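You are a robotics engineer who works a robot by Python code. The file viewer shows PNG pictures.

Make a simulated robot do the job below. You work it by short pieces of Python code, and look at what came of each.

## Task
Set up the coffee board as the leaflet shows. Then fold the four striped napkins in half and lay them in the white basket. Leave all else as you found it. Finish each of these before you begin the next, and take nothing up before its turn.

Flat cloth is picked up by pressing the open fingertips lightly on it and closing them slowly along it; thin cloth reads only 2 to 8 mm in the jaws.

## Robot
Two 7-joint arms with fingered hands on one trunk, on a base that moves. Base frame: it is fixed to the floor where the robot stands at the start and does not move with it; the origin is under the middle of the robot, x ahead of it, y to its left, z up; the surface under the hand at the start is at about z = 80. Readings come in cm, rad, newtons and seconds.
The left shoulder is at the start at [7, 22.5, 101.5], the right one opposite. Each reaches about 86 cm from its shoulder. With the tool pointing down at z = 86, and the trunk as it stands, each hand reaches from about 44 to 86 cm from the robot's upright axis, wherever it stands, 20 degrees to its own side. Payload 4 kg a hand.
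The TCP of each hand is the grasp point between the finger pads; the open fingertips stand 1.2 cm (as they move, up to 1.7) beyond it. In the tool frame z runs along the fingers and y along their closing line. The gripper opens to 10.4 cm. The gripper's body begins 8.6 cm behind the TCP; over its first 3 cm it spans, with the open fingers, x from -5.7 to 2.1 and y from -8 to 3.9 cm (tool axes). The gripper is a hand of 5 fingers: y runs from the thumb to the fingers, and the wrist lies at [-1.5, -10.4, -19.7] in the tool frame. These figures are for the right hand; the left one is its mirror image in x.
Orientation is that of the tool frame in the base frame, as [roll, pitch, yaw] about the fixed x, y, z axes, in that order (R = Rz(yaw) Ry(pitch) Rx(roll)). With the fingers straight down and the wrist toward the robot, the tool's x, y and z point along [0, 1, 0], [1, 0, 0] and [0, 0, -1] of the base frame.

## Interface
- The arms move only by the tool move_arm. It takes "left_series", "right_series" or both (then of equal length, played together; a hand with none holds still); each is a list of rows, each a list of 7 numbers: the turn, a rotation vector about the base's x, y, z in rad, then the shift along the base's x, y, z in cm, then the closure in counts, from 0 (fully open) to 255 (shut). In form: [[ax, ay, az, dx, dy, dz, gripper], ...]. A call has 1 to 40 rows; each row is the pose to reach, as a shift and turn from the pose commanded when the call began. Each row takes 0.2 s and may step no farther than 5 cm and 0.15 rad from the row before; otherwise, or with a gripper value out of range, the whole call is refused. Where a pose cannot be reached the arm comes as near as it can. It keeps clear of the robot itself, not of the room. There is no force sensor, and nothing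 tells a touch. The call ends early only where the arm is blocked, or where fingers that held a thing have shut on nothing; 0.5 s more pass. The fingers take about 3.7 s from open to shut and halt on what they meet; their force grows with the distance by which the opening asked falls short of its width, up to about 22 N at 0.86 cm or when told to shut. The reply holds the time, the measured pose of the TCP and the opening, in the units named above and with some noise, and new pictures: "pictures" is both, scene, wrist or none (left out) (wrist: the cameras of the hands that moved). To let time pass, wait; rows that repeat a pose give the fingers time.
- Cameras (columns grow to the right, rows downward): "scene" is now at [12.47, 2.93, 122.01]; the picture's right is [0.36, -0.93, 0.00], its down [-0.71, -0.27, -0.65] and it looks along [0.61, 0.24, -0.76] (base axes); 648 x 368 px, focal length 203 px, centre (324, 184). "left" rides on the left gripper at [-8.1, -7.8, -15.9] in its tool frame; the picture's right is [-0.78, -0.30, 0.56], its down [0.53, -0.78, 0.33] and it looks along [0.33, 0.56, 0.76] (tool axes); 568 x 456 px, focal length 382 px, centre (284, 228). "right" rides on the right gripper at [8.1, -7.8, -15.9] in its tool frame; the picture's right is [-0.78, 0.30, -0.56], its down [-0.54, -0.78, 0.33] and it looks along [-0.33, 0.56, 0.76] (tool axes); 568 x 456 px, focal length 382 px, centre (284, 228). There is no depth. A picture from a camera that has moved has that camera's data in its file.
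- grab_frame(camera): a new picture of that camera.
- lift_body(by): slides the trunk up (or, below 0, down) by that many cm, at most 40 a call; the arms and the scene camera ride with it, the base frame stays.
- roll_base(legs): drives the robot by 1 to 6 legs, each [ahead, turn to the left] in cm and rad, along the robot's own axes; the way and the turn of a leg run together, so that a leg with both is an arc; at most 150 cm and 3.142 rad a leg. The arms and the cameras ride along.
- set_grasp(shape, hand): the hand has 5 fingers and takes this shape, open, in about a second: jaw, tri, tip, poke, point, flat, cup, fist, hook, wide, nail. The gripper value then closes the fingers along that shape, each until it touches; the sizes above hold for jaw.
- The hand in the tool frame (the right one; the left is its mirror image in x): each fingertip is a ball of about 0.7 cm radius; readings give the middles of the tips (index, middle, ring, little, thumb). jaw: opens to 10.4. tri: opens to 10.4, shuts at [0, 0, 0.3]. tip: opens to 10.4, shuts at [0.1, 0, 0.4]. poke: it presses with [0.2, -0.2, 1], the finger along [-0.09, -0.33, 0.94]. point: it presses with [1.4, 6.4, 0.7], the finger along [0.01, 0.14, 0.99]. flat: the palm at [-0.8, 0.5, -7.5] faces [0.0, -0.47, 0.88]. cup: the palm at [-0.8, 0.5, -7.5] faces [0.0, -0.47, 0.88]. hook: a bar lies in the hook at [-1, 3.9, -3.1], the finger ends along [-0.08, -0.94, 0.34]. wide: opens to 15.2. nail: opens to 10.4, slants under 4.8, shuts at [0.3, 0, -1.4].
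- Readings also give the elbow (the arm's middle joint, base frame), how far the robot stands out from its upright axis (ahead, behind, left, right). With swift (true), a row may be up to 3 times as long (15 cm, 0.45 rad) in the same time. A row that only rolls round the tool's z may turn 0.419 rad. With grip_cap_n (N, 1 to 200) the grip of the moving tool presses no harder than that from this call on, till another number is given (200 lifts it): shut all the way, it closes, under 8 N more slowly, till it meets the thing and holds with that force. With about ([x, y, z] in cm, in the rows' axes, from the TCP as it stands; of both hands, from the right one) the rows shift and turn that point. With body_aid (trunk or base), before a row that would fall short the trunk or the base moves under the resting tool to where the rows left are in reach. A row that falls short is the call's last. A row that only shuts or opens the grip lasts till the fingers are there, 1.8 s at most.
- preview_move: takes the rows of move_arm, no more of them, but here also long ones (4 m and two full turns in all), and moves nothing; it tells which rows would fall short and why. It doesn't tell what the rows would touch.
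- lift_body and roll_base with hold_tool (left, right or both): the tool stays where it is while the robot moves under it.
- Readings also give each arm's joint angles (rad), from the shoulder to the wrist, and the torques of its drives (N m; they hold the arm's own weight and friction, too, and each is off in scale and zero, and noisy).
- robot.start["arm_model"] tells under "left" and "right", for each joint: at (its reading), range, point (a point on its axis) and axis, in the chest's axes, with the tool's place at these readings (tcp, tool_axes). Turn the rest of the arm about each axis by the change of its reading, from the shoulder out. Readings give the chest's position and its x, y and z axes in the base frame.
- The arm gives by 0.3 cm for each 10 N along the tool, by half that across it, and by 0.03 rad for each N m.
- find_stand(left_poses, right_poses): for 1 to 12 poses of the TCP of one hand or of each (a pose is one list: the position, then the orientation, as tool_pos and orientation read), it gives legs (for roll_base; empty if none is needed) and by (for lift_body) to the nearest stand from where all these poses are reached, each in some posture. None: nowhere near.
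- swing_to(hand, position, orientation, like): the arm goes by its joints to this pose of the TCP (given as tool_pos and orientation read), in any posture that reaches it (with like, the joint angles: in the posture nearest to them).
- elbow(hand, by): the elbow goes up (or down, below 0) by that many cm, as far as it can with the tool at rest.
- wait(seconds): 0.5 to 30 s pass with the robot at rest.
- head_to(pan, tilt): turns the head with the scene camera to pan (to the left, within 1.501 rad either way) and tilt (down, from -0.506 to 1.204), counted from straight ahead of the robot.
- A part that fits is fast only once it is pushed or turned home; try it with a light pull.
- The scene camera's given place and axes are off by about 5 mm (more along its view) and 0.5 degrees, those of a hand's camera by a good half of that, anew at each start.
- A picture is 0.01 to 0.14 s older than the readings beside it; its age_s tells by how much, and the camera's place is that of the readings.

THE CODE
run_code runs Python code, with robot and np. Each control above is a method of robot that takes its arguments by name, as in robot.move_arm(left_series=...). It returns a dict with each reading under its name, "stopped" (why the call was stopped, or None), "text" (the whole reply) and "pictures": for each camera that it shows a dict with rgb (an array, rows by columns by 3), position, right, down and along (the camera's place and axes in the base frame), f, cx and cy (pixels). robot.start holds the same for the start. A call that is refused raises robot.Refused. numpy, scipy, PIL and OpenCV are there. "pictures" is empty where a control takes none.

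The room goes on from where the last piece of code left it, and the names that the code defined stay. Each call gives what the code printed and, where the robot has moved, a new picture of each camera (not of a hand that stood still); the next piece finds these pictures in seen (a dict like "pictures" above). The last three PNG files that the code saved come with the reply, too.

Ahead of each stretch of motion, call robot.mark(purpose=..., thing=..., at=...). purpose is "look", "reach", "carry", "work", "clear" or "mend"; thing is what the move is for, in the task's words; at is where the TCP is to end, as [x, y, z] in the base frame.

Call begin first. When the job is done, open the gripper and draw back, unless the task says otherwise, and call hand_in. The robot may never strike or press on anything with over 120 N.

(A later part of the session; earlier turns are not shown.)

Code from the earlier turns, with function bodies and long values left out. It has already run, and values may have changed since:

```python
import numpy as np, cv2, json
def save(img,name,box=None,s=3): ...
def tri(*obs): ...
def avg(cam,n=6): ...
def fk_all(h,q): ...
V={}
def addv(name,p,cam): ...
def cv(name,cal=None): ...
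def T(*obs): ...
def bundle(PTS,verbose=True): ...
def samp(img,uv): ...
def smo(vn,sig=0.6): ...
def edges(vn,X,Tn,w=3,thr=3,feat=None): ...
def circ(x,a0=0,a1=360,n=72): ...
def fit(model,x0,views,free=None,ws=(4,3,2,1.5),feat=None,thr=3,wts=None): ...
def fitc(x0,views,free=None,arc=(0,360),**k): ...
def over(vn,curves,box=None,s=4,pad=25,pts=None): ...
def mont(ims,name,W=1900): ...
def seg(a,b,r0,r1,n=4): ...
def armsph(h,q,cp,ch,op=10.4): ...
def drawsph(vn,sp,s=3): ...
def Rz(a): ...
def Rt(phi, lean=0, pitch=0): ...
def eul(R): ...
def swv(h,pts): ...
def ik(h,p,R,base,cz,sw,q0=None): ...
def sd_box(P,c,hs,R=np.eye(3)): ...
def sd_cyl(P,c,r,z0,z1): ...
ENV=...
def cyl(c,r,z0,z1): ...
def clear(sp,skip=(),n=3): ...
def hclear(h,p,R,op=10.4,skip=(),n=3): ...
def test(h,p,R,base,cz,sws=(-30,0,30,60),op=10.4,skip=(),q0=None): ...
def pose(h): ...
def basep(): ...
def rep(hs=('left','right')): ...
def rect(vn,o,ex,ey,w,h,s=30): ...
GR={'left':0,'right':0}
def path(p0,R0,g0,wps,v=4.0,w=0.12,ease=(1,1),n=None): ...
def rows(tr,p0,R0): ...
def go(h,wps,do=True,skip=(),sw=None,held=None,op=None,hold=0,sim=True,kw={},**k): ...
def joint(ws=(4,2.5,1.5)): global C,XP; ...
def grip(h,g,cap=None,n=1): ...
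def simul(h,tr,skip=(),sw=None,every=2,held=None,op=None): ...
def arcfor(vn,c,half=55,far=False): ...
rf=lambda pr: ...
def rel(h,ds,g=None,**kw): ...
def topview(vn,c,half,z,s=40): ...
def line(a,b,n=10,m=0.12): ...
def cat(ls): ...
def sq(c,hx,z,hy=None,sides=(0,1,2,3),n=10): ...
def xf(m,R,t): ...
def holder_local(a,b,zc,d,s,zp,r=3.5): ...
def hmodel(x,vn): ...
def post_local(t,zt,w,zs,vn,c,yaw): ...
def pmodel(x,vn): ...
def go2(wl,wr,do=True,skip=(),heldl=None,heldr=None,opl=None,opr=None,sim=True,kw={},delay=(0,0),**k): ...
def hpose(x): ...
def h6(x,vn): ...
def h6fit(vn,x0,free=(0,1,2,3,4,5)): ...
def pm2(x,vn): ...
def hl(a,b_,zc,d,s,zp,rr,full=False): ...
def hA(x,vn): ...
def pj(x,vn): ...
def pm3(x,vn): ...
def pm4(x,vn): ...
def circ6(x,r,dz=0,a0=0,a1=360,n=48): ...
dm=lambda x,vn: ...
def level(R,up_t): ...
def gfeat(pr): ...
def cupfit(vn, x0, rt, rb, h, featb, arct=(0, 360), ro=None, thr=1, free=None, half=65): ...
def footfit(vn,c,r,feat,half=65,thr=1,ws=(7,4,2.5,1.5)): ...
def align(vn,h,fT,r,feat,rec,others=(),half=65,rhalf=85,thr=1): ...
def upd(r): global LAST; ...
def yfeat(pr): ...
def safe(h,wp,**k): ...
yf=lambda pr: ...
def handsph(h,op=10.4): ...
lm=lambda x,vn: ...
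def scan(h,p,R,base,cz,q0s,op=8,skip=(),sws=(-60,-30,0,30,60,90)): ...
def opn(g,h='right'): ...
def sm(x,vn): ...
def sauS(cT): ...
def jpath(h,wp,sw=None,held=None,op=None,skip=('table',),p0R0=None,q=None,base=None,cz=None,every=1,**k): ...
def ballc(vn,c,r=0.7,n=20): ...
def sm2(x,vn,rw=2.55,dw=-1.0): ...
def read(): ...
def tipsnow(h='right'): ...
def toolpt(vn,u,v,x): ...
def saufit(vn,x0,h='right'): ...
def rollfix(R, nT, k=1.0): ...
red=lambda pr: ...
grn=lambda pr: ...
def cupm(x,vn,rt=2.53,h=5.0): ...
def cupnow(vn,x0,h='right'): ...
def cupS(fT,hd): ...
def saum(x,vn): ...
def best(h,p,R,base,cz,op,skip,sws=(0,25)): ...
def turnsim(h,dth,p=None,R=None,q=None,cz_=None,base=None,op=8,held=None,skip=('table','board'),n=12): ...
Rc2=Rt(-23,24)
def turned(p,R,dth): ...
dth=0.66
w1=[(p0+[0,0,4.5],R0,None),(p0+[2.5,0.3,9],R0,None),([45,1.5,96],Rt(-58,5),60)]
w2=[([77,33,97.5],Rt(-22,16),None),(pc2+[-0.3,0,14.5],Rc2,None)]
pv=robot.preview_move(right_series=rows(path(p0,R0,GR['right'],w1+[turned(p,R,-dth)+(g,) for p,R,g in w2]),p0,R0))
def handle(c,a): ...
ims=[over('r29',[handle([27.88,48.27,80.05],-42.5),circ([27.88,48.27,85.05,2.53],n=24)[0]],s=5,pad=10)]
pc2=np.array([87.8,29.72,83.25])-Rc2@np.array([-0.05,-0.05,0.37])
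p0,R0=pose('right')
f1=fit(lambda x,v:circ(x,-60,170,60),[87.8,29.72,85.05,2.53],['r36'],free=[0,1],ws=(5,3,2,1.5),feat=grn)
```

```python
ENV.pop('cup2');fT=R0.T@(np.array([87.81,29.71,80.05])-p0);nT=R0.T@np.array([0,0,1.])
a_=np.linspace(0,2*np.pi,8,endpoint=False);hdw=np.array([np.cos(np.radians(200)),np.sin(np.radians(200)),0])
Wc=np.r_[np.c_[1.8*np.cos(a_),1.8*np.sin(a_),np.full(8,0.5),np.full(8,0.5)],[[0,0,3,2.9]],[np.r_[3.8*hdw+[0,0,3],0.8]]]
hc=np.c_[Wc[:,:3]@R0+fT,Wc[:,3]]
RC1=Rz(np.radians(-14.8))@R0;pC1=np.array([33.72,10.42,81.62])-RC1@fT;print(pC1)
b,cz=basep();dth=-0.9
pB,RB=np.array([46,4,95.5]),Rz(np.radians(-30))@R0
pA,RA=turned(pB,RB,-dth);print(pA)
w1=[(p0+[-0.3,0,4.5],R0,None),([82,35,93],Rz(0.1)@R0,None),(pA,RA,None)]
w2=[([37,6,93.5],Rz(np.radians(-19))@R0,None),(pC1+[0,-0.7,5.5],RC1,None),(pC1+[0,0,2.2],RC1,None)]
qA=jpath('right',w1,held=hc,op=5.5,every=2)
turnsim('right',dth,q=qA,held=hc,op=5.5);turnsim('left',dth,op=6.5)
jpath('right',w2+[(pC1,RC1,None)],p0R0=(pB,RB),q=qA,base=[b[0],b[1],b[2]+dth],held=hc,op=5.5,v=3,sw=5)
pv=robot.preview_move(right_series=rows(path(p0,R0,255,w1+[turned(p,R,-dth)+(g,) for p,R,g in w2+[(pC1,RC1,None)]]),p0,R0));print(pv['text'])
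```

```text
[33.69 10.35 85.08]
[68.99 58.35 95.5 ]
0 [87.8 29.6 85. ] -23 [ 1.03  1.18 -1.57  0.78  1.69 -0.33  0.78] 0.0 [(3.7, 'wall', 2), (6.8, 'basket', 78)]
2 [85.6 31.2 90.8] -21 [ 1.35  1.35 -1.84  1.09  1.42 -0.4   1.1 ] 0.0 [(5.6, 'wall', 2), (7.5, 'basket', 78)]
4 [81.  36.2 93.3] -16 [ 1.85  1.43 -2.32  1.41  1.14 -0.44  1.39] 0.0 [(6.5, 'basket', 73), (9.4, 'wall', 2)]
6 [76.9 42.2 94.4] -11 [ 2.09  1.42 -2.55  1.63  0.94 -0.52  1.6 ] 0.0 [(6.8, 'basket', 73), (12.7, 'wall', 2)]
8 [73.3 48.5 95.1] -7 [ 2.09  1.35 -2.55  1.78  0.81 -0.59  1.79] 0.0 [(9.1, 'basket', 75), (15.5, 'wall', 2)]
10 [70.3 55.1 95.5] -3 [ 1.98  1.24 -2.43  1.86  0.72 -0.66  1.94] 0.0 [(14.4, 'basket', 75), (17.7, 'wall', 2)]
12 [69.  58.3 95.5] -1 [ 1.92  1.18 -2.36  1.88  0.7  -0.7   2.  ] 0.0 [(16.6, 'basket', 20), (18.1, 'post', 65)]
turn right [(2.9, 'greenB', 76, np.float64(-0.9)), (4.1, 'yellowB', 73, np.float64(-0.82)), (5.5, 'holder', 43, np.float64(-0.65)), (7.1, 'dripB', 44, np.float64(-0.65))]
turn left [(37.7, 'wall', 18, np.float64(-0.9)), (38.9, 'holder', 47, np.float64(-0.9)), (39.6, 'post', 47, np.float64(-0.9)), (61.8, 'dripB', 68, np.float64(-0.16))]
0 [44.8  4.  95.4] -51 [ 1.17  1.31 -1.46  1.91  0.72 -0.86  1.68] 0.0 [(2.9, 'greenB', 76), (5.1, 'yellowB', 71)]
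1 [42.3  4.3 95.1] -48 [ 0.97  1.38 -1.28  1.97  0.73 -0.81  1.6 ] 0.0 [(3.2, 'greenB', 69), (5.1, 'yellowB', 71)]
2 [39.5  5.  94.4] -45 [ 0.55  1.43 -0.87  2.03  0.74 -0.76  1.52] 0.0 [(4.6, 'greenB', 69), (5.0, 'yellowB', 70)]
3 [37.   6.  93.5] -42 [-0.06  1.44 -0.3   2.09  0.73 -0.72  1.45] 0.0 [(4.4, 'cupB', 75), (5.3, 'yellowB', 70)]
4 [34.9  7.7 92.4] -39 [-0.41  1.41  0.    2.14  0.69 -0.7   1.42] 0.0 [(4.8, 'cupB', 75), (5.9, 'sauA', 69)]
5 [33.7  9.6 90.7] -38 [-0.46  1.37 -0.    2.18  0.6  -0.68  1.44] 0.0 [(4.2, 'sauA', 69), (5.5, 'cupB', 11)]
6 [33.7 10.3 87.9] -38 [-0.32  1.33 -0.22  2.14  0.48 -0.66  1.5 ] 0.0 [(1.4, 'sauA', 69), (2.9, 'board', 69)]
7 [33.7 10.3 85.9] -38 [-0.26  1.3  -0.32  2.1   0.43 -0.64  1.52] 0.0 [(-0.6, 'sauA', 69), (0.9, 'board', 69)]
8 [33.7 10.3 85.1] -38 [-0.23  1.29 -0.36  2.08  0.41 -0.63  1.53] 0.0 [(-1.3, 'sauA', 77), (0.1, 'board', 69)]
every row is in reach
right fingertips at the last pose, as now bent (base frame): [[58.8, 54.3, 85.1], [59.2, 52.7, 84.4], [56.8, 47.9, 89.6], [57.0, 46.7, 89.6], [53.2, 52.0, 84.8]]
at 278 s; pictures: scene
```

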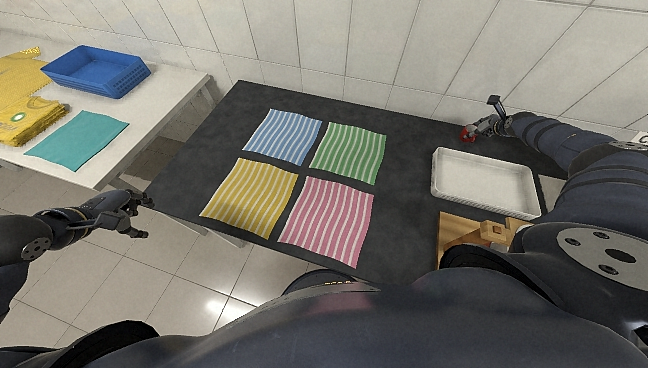

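```python
dth=-0.76
pB,RB=np.array([45.5,4,96]),Rz(np.radians(-32))@R0
pA,RA=turned(pB,RB,-dth);print(pA)
w1=[(p0+[-0.3,0,4.5],R0,None),([81,35.5,93.5],Rz(0.08)@R0,None),(pA,RA,None)]
w2=[([37,6.5,93.3],Rz(np.radians(-20))@R0,None),(pC1+[0,-0.6,5.2],RC1,None),(pC1+[0,0,2.2],RC1,None)]
pv=robot.preview_move(right_series=rows(path(p0,R0,255,w1+[turned(p,R,-dth)+(g,) for p,R,g in w2+[(pC1,RC1,None)]]),p0,R0));print(pv['text'])
turnsim('right',dth,pA,RA,held=hc,op=5.5)
if 'every row is in reach' in pv['text']:
    robot.mark(purpose='carry',thing='second red cup',at=list(map(float,pC1)))
    r=go('right',w1,v=3.4,sim=False);assert not r['stopped']
    print(turnsim('right',dth,held=hc,op=5.5))
    r=upd(robot.roll_base(legs=[[0,dth]]));rep(['right']);assert not r['stopped']
    safe('right',w2,v=3,held=hc,op=5.5,skip=('table','board'))
    addv('r37',avg('right',4),'right');p,R=pose('right');c=p+R@(fT+5*nT)
    f1=fit(lambda x,v:circ(x,-75,155,60),np.r_[c,2.53],['r37'],free=[0,1],ws=(5,3,2,1.5),feat=grn);print(f1,c)
    f2=fit(lambda x,v:circ6(x,5.11,0,-10,170,60),np.r_[33.7,10.4,82.95,0,0],['r37'],free=[0,1],ws=(5,3,1.5),feat=grn);print(f2)
    mont([over('r37',[circ(f1[0],n=48)[0],circ6(f2[0],5.11)[0],circ(np.r_[p+R@fT,2.3],n=24)[0]],s=6,pad=20)],'m.png')
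```

```text
[68.44 48.52 96.  ]
every row is in reach
right fingertips at the last pose, as now bent (base frame): [[58.1, 46.3, 85.1], [58.3, 44.6, 84.4], [55.3, 40.3, 89.6], [55.3, 39.0, 89.6], [52.2, 44.8, 84.8]]
turn right [(3.4, 'greenB', 76, np.float64(-0.76)), (4.4, 'yellowB', 73, np.float64(-0.69)), (5.7, 'holder', 43, np.float64(-0.48)), (7.2, 'dripB', 43, np.float64(-0.55))]
NOTE ["right joints allow a turn about the tool's z of: [1.92, -0.698]"]
off [ 0.06  0.02 -0.01] [ 0.34 -0.07 -0.03]
t 280.8 stopped None base [ 1.24 54.98  0.61] cz 124.04
right [68.5  48.54 95.99] phi -11.4 z [ 0.08  0.4  -0.91] w 4.26 q [ 1.15  1.51 -1.48  2.    0.68 -0.85  1.83] elb [41.6, 15.7, 122.6] sw 10
   tq [5.91, 5.69, 9.7, -0.88, -0.4, 0.25, 0.08] [(11.8, 'basket', 11), (14.2, 'holder', 55), (14.6, 'dripB', 56)]
turn right [(3.5, 'greenB', 76, np.float64(-0.76)), (4.4, 'yellowB', 73, np.float64(-0.69)), (5.7, 'holder', 43, np.float64(-0.48)), (7.2, 'dripB', 44, np.float64(-0.48))]
[ 1.15  1.51 -1.48  2.    0.68 -0.85  1.83]
t 283.4 stopped None base [ 1.24 54.99 -0.15] cz 124.04
right [45.33  3.77 96.01] phi -55.1 z [ 0.33  0.23 -0.92] w 4.21 q [ 1.15  1.51 -1.48  2.    0.68 -0.86  1.83] elb [3.2, -1.3, 122.6] sw 10
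   tq [6.97, 4.76, 9.78, -0.17, -0.54, 0.12, 0.07] [(5.4, 'greenB', 11), (7.6, 'yellowB', 30), (10.9, 'cupB', 20)]
sim right rows 8 ikerr 0.02 q [ 1.85  1.77 -2.55  2.18  0.25 -0.54  1.82] sw 20 [(0.8, 'sauA', 69, 7), (3.3, 'greenB', 76, 0), (3.5, 'cupB', 20, 7), (4.3, 'sauB', 11, 7)]
NOTE ["right joints allow a turn about the tool's z of: [1.92, -0.349]"]
off [-0.01  0.06 -0.01] [ 0.09 -0.07  0.07]
t 285.4 stopped None base [ 1.21 54.97 -0.15] cz 124.04
right [33.68 10.41 87.27] phi -37.6 z [ 0.25  0.32 -0.91] w 4.21 q [ 1.02  1.68 -1.82  2.18  0.04 -0.52  2.15] elb [-2.0, -0.7, 124.5] sw 30
   tq [2.67, 6.3, 7.69, 1.02, -0.16, -0.12, 0.05] [(2.7, 'sauA', 11), (3.5, 'cupB', 20), (4.3, 'board', 11)]
(array([33.65, 10.52, 88.81,  2.53]), 0.1, 52) [33.71 10.48 88.81]
(array([33.85, 10.38, 82.95,  0.  ,  0.  ]), 0.12, 60)
at 285 s; pictures: scene, right, left, m.png
```

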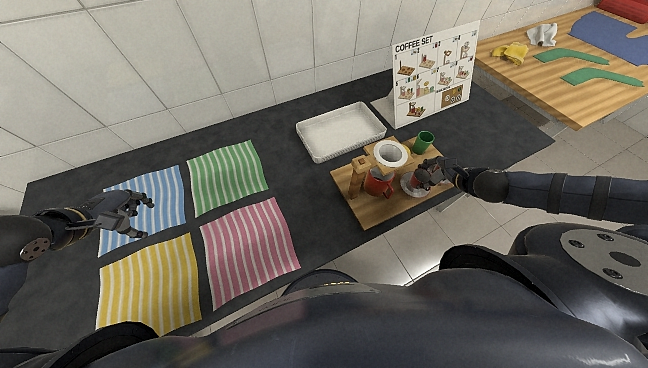

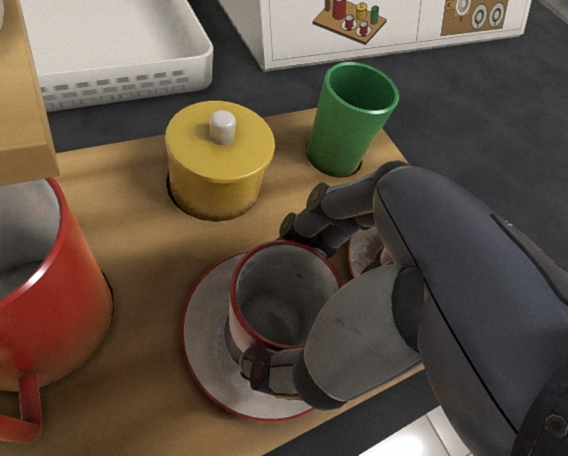

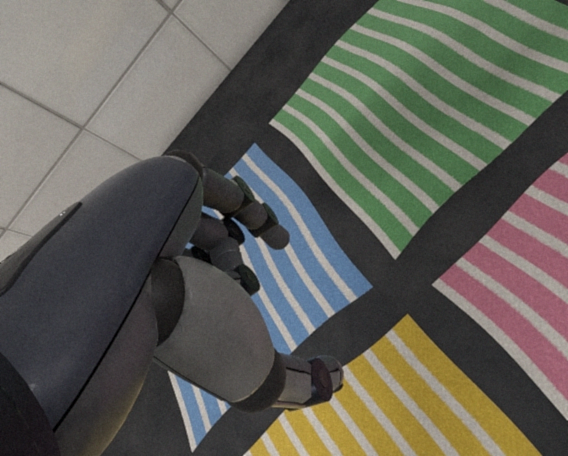

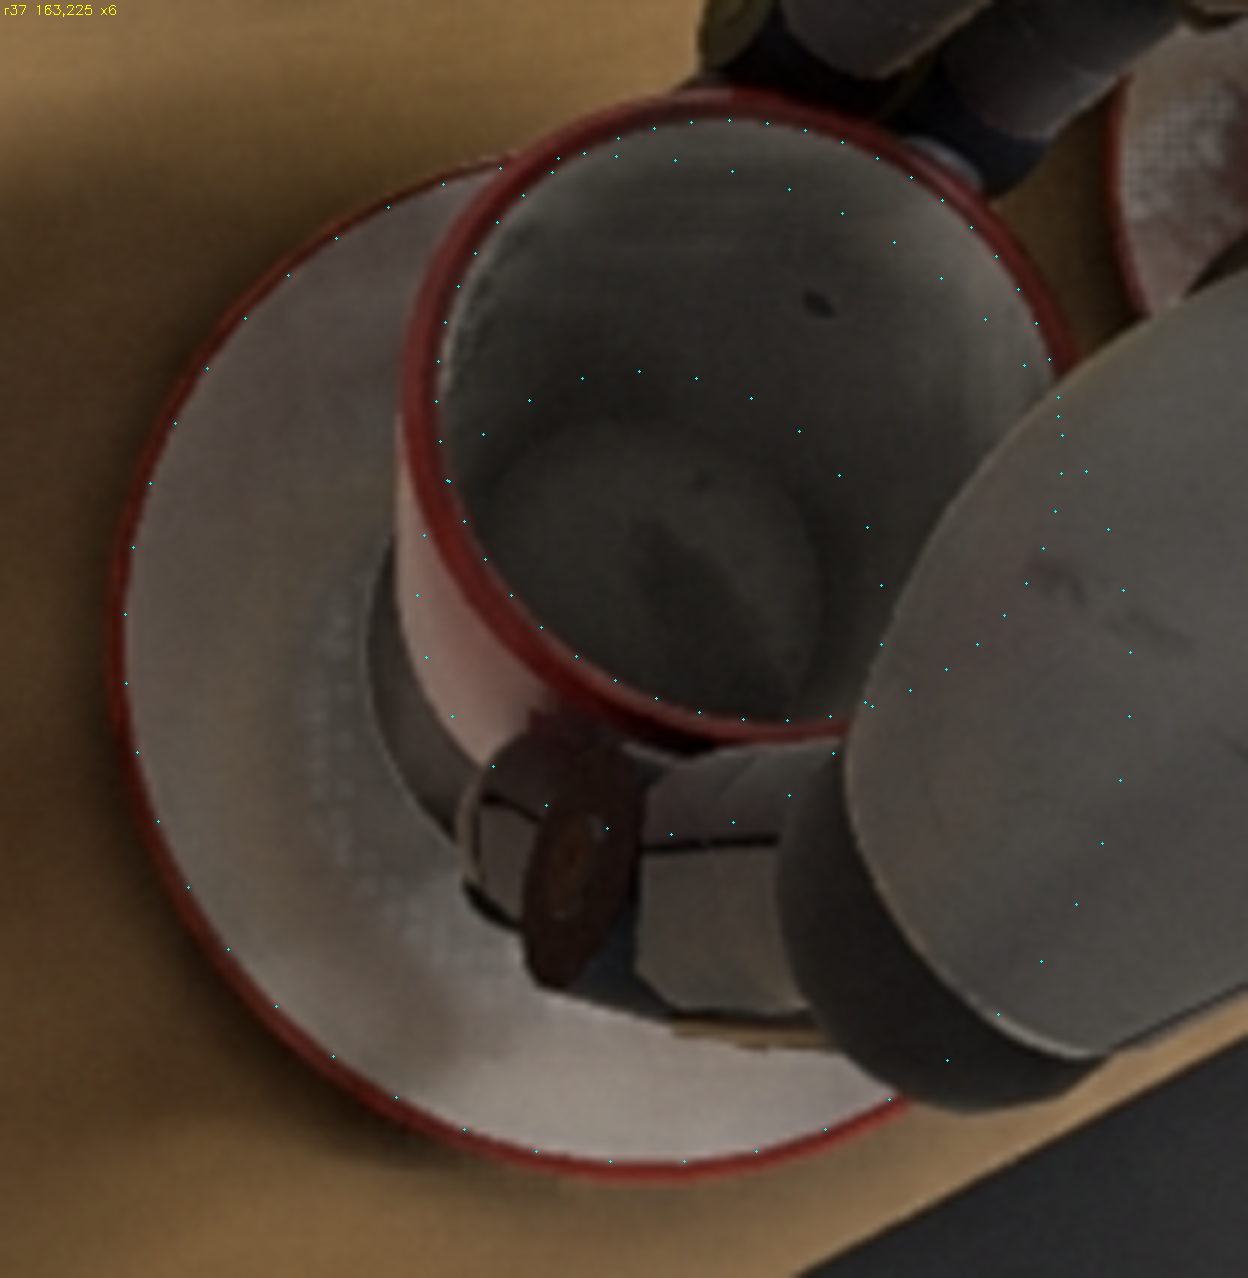

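```python
addv('s15',avg('scene',8),'scene');addv('l44',avg('left',5),'left')
pC1b=p+[0.08,-0.18,0];pC1b[2]=pC1[2]-0.02
safe('right',[(pC1b+[0,0,0.8],RC1,None),(pC1b,RC1,None)],v=0.7,sim=False)
addv('r38',avg('right',4),'right');p,R=pose('right');c=p+R@(fT+5*nT)
f1=fit(lambda x,v:circ(x,-75,155,60),np.r_[c,2.53],['r38'],free=[0,1,2],ws=(5,3,2,1.5),feat=grn);print(f1,c)
f2=fit(lambda x,v:circ6(x,5.11,0,20,190,60),np.r_[33.8,10.4,82.95,0,0],['r38'],free=[0,1],ws=(5,3,1.5),feat=grn);print(f2)
mont([over('r38',[circ(f1[0],n=48)[0],circ6(f2[0],5.11)[0]],s=6,pad=20)],'m.png')
```

```text
NOTE ["right joints allow a turn about the tool's z of: [1.92, -0.349]"]
off [ 0.07 -0.04  0.15] [ 0.03 -0.15  0.09]
t 286.6 stopped None base [ 1.2  55.   -0.15] cz 124.05
right [33.83 10.19 85.21] phi -37.6 z [ 0.25  0.32 -0.91] w 4.21 q [ 1.01  1.63 -1.86  2.13 -0.07 -0.51  2.26] elb [-0.7, -1.0, 123.6] sw 33
   tq [2.07, 6.06, 5.12, 0.01, -0.13, -0.08, 0.05] [(0.7, 'sauA', 11), (2.2, 'board', 11), (2.2, 'cupB', 19)]
(array([33.63, 10.42, 87.11,  2.53]), 0.2, 62) [33.86 10.26 86.75]
(array([33.86, 10.35, 82.95,  0.  ,  0.  ]), 0.1, 60)
at 287 s; pictures: scene, right, m.png
```

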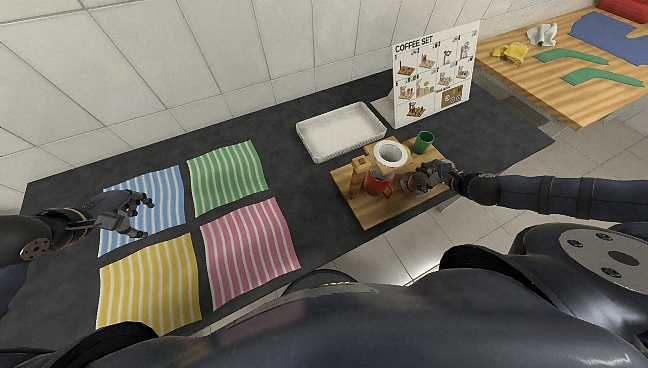

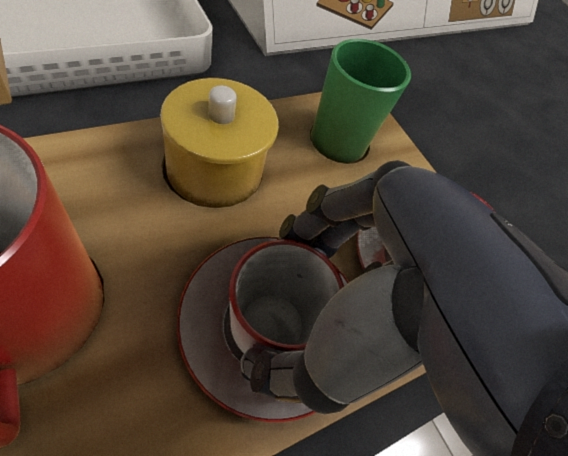

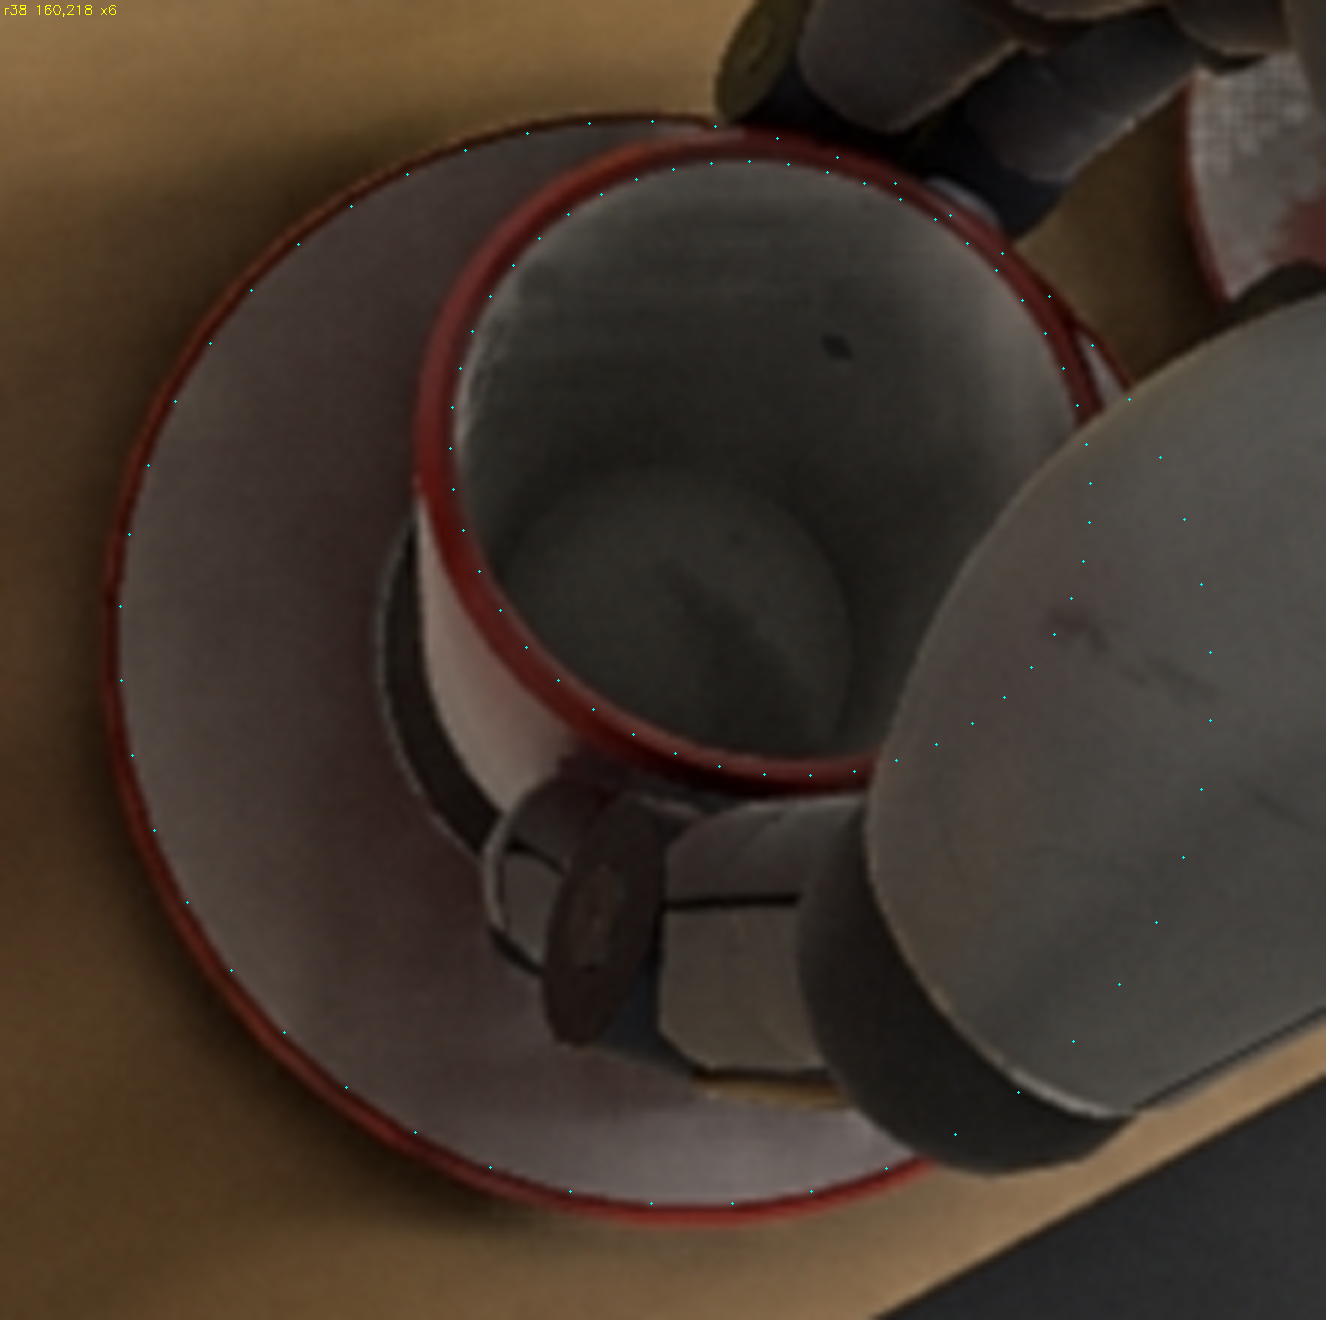

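```python
robot.mark(purpose='clear',thing='second red cup',at=[33.5,10.2,92.0])
grip('right',72)
addv('r39',avg('right',5),'right')
f1=fit(lambda x,v:circ6(x,2.53,0,-75,135,60),np.r_[33.85,10.35,86.7,0,0],['r39'],free=[0,1,2],ws=(5,3,2,1.5),feat=grn);print(f1)
x39,_,_=cupnow('r39',np.r_[f1[0][:2],81.7,0,0])
```

```text
NOTE ["right joints allow a turn about the tool's z of: [1.92, -0.349]"]
grip 72 w 7.34 [[0.93, 4.38, 0.37], [-0.77, 4.43, 0.34], [-2.49, -0.7, -5.73], [-3.73, -0.75, -6.38], [0.07, -4.61, 0.21]] [33.81, 10.18, 85.07] t 288.1 None
(array([33.65, 10.41, 87.12,  0.  ,  0.  ]), 0.2, 61)
r39 foot [33.69 10.42 82.38] tilt [-2.09 -2.46] res 0.17 52
fT [-0.97 -0.24  2.51] nT [23.21 -3.14]
at 288 s; pictures: scene, right, m.png
```

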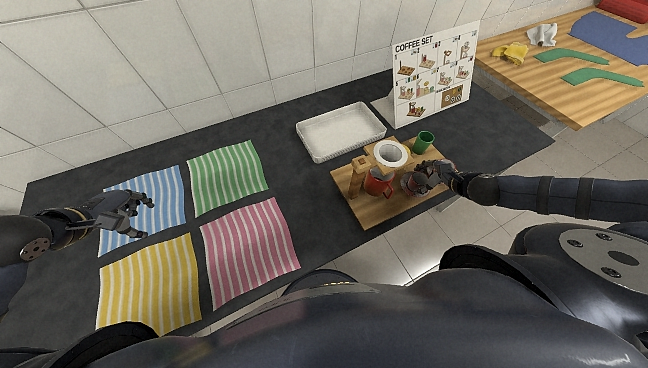

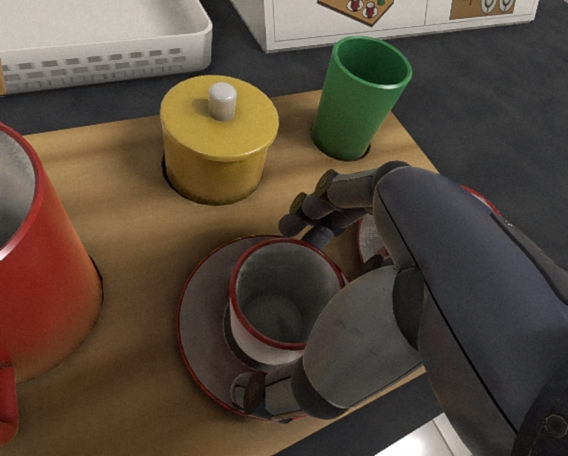

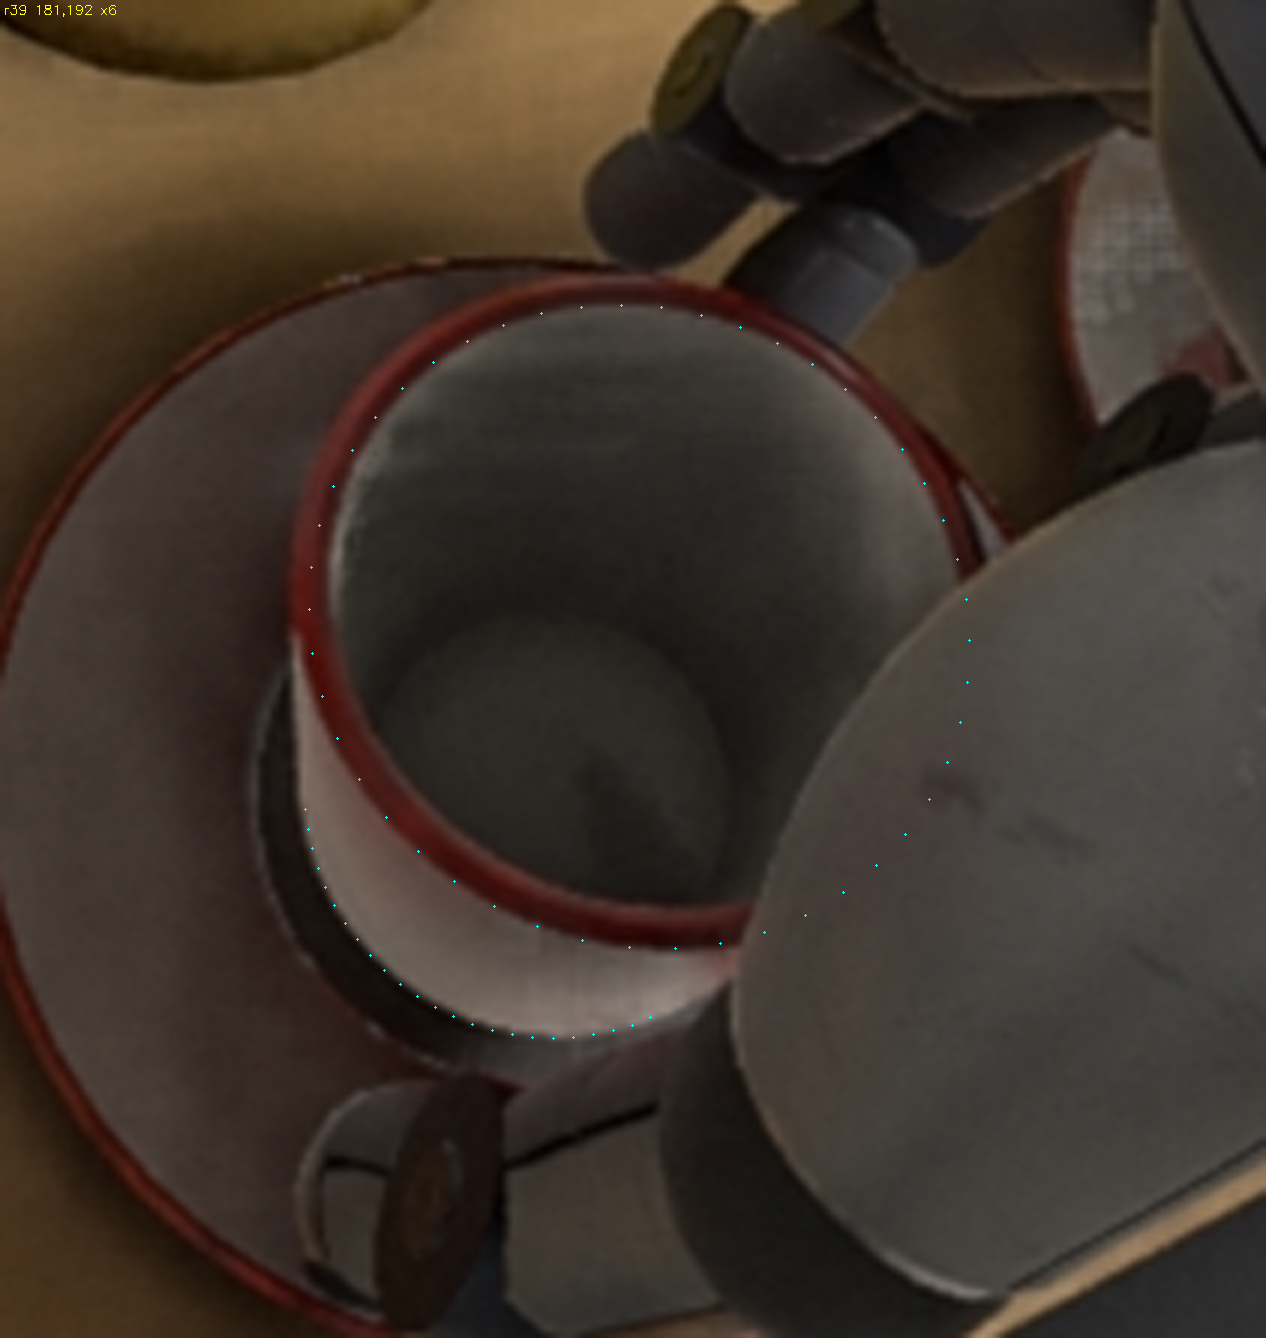

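```python
ENV['cupA']=cyl([33.8,10.38],3.0,81.7,86.8)
def tv(vn,x0,x1,y0,y1,z=80.15,s=12,grid=10):
    im=rect(vn,np.array([x1,y1,z]),np.array([0,-1.,0]),np.array([-1.,0,0]),y1-y0,x1-x0,s).copy()
    for x in range(int(np.ceil(x0/grid))*grid,int(x1)+1,grid):
        for y in range(int(np.ceil(y0/grid))*grid,int(y1)+1,grid):
            cv2.drawMarker(im,(int((y1-y)*s),int((x1-x)*s)),(0,255,255),cv2.MARKER_CROSS,6,1)
        cv2.putText(im,str(x),(0,int((x1-x)*s)+4),0,0.4,(255,255,0),1)
    for y in range(int(np.ceil(y0/grid))*grid,int(y1)+1,grid): cv2.putText(im,str(y),(int((y1-y)*s)-8,10),0,0.4,(255,255,0),1)
    cv2.putText(im,vn,(20,28),0,0.5,(255,255,0),1)
    return im
mont([tv(v,12,84,46,118,s=13) for v in ['s14','s13','l44','r29']],'m.png')
```

```text
at 288 s; pictures: m.png
```

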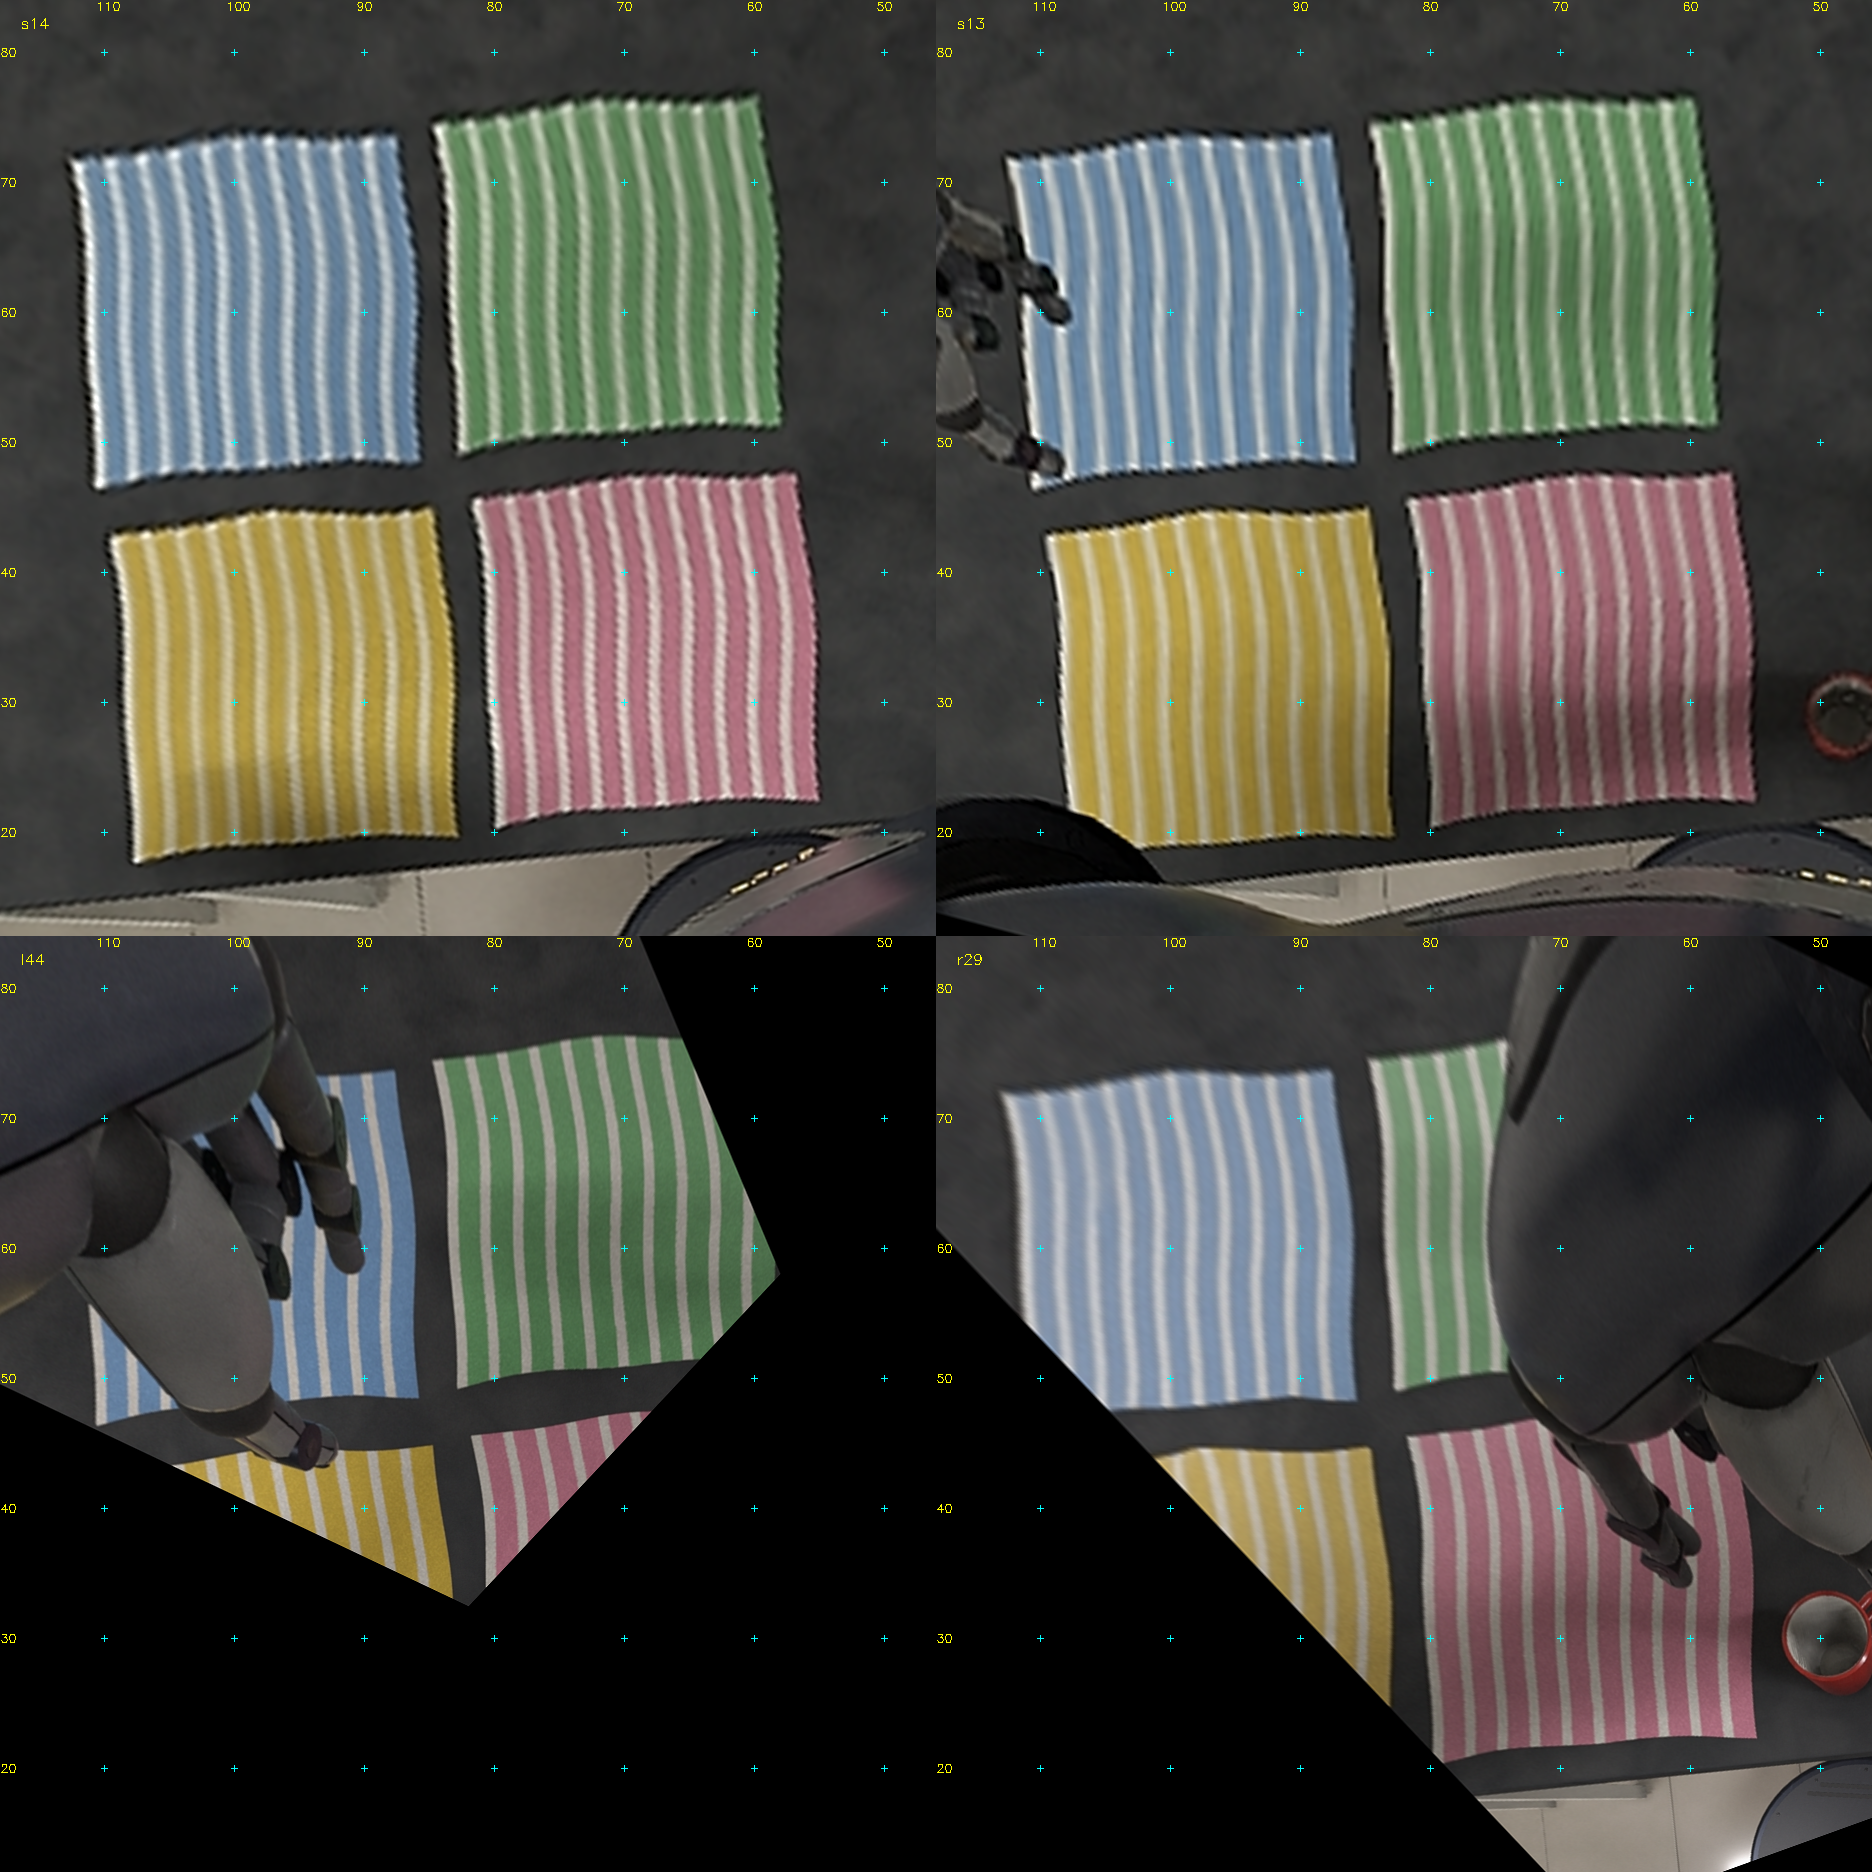

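```python
NP={'blue':[(71.8,112.6),(73.6,87.5),(48.5,85.8),(46.5,110.7)],'green':[(74.5,84.7),(76.5,59.7),(51.3,57.9),(49.3,82.8)],'yellow':[(42.8,109.6),(44.8,84.7),(19.8,82.7),(17.7,107.7)],'pink':[(45.6,81.7),(47.6,56.8),(22.4,54.9),(20.4,79.8)]}
NP={k:np.array(v) for k,v in NP.items()}
mont([tv(v,50,82,2,46,z=84.0,s=14,grid=5) for v in ['s13','s14','s15','r16','r37','r12']]+[tv(v,50,82,2,46,z=80.3,s=14,grid=5) for v in ['s13','s14','r16']],'m.png')
```

```text
at 288 s; pictures: m.png
```

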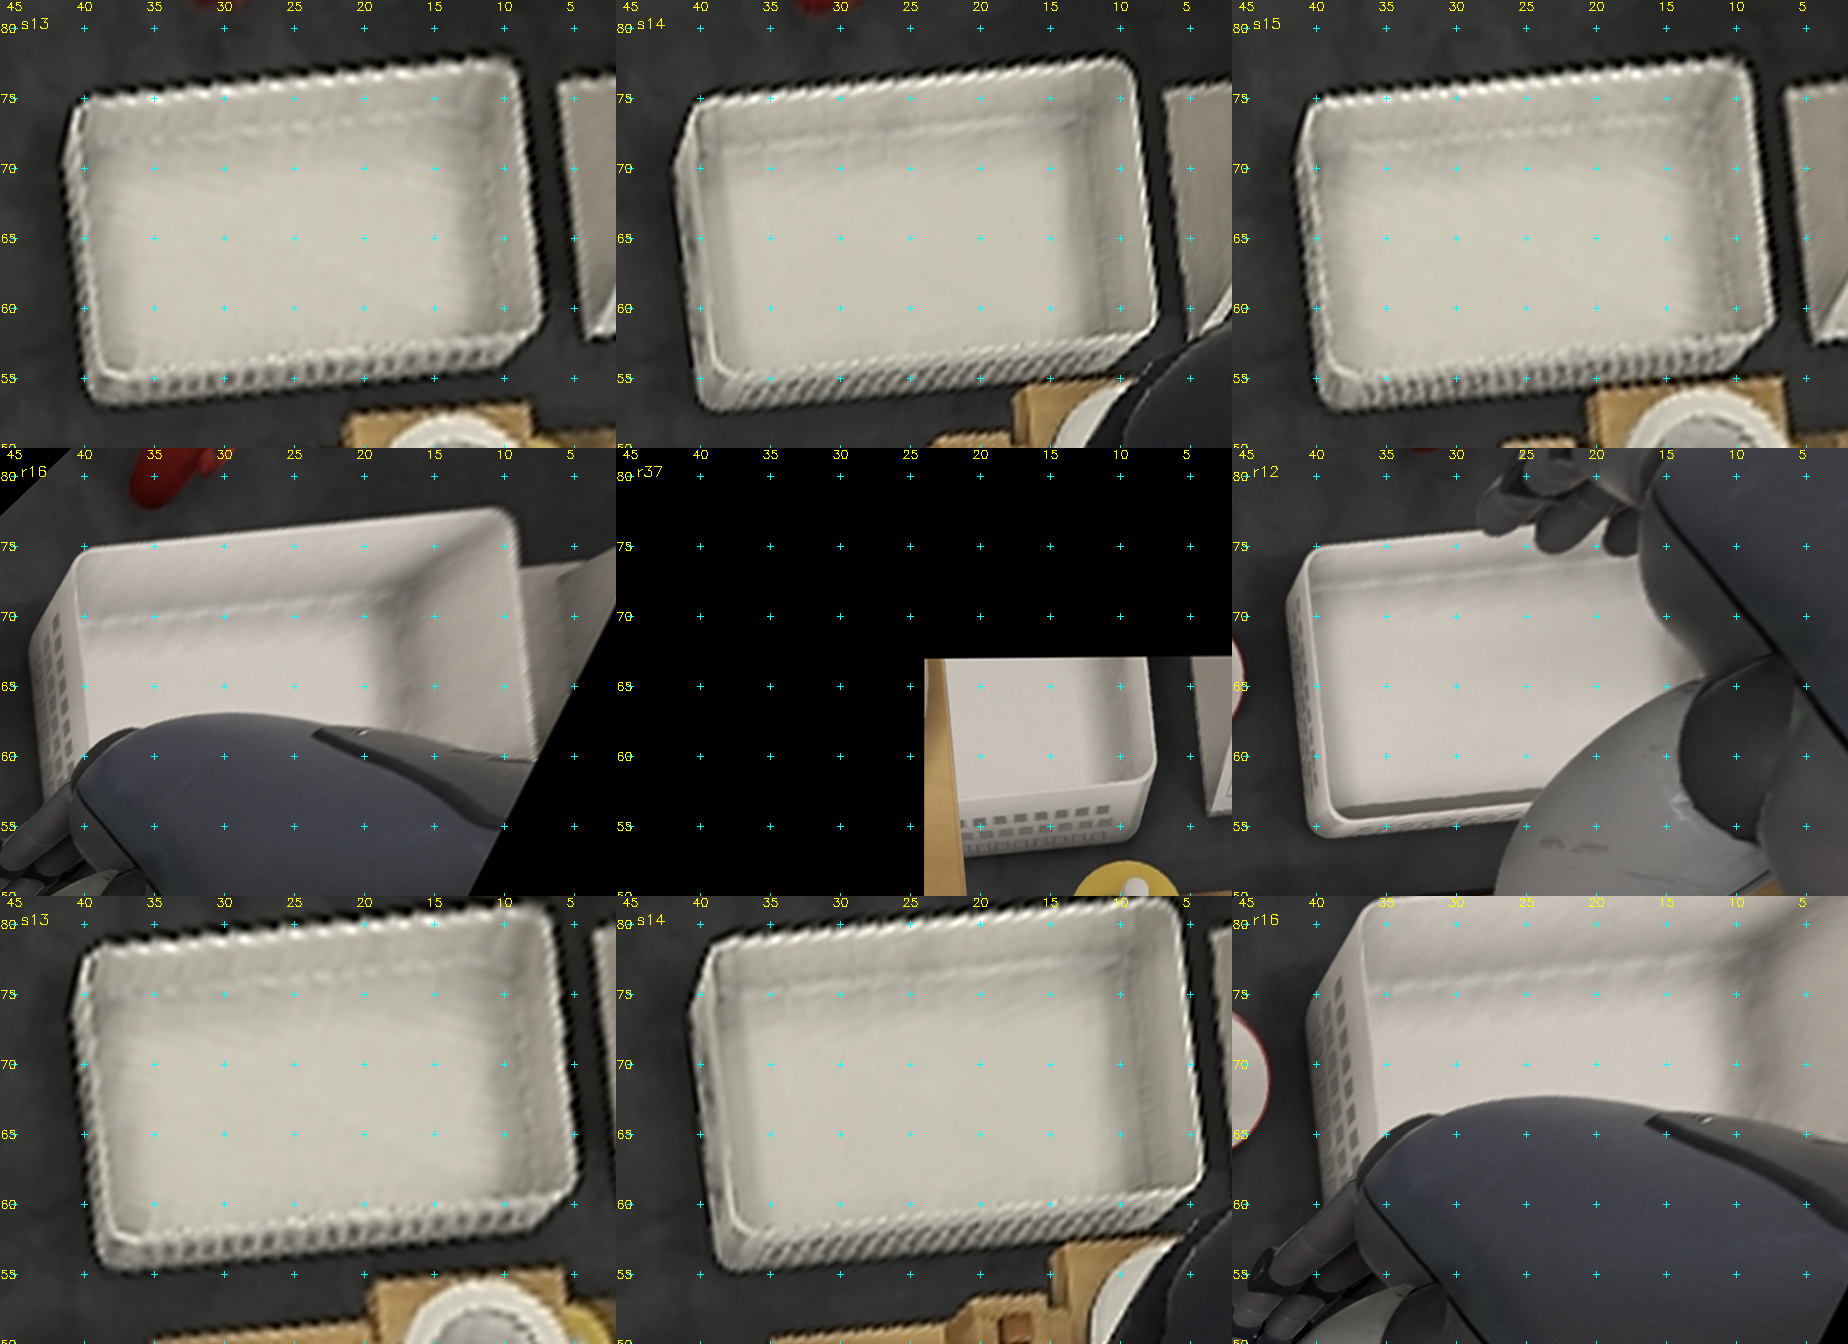

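```python
p0,R0=pose('right')
wp=[(p0+[0,0,4],R0,None),(p0+[0.3,-1.5,8],R0,None),([38,4,97],Rt(-36,14),None)]
robot.mark(purpose='clear',thing='second red cup',at=[38,4,97])
safe('right',wp,v=3,op=7.4,skip=('table','board'))
addv('r40',avg('right',6),'right');addv('s16',avg('scene',8),'scene')
save(V['r40']['rgb'],'a.png',s=3);save(V['s16']['rgb'],'b.png',box=(320,110,480,240),s=8)
```

```text
sim right rows 8 ikerr 0.0 q [ 0.05  1.9  -0.59  2.11  0.78 -0.5   1.62] sw 33 [(0.6, 'cupA', 29, 0), (1.5, 'sauA', 11, 0), (2.7, 'cupB', 19, 0), (5.6, 'yellowB', 5, 2)]
NOTE ["right joints allow a turn about the tool's z of: [2.094, -0.349]"]
off [-0.06 -0.11 -0.09] [-0.1   0.18 -0.01]
t 290.9 stopped None base [ 1.24 54.96 -0.15] cz 123.96
right [37.94  3.89 96.91] phi -36.0 z [ 0.14  0.19 -0.97] w 7.36 q [ 0.97  1.73 -1.32  2.11  0.92 -0.71  1.29] elb [-2.8, -0.5, 126.3] sw 15
   tq [4.06, 6.85, 9.41, -0.72, -0.16, 0.17, 0.08] [(7.1, 'greenB', 11), (9.3, 'cupA', 30), (9.4, 'cupB', 11)]
at 291 s; pictures: scene, right, a.png, b.png
```

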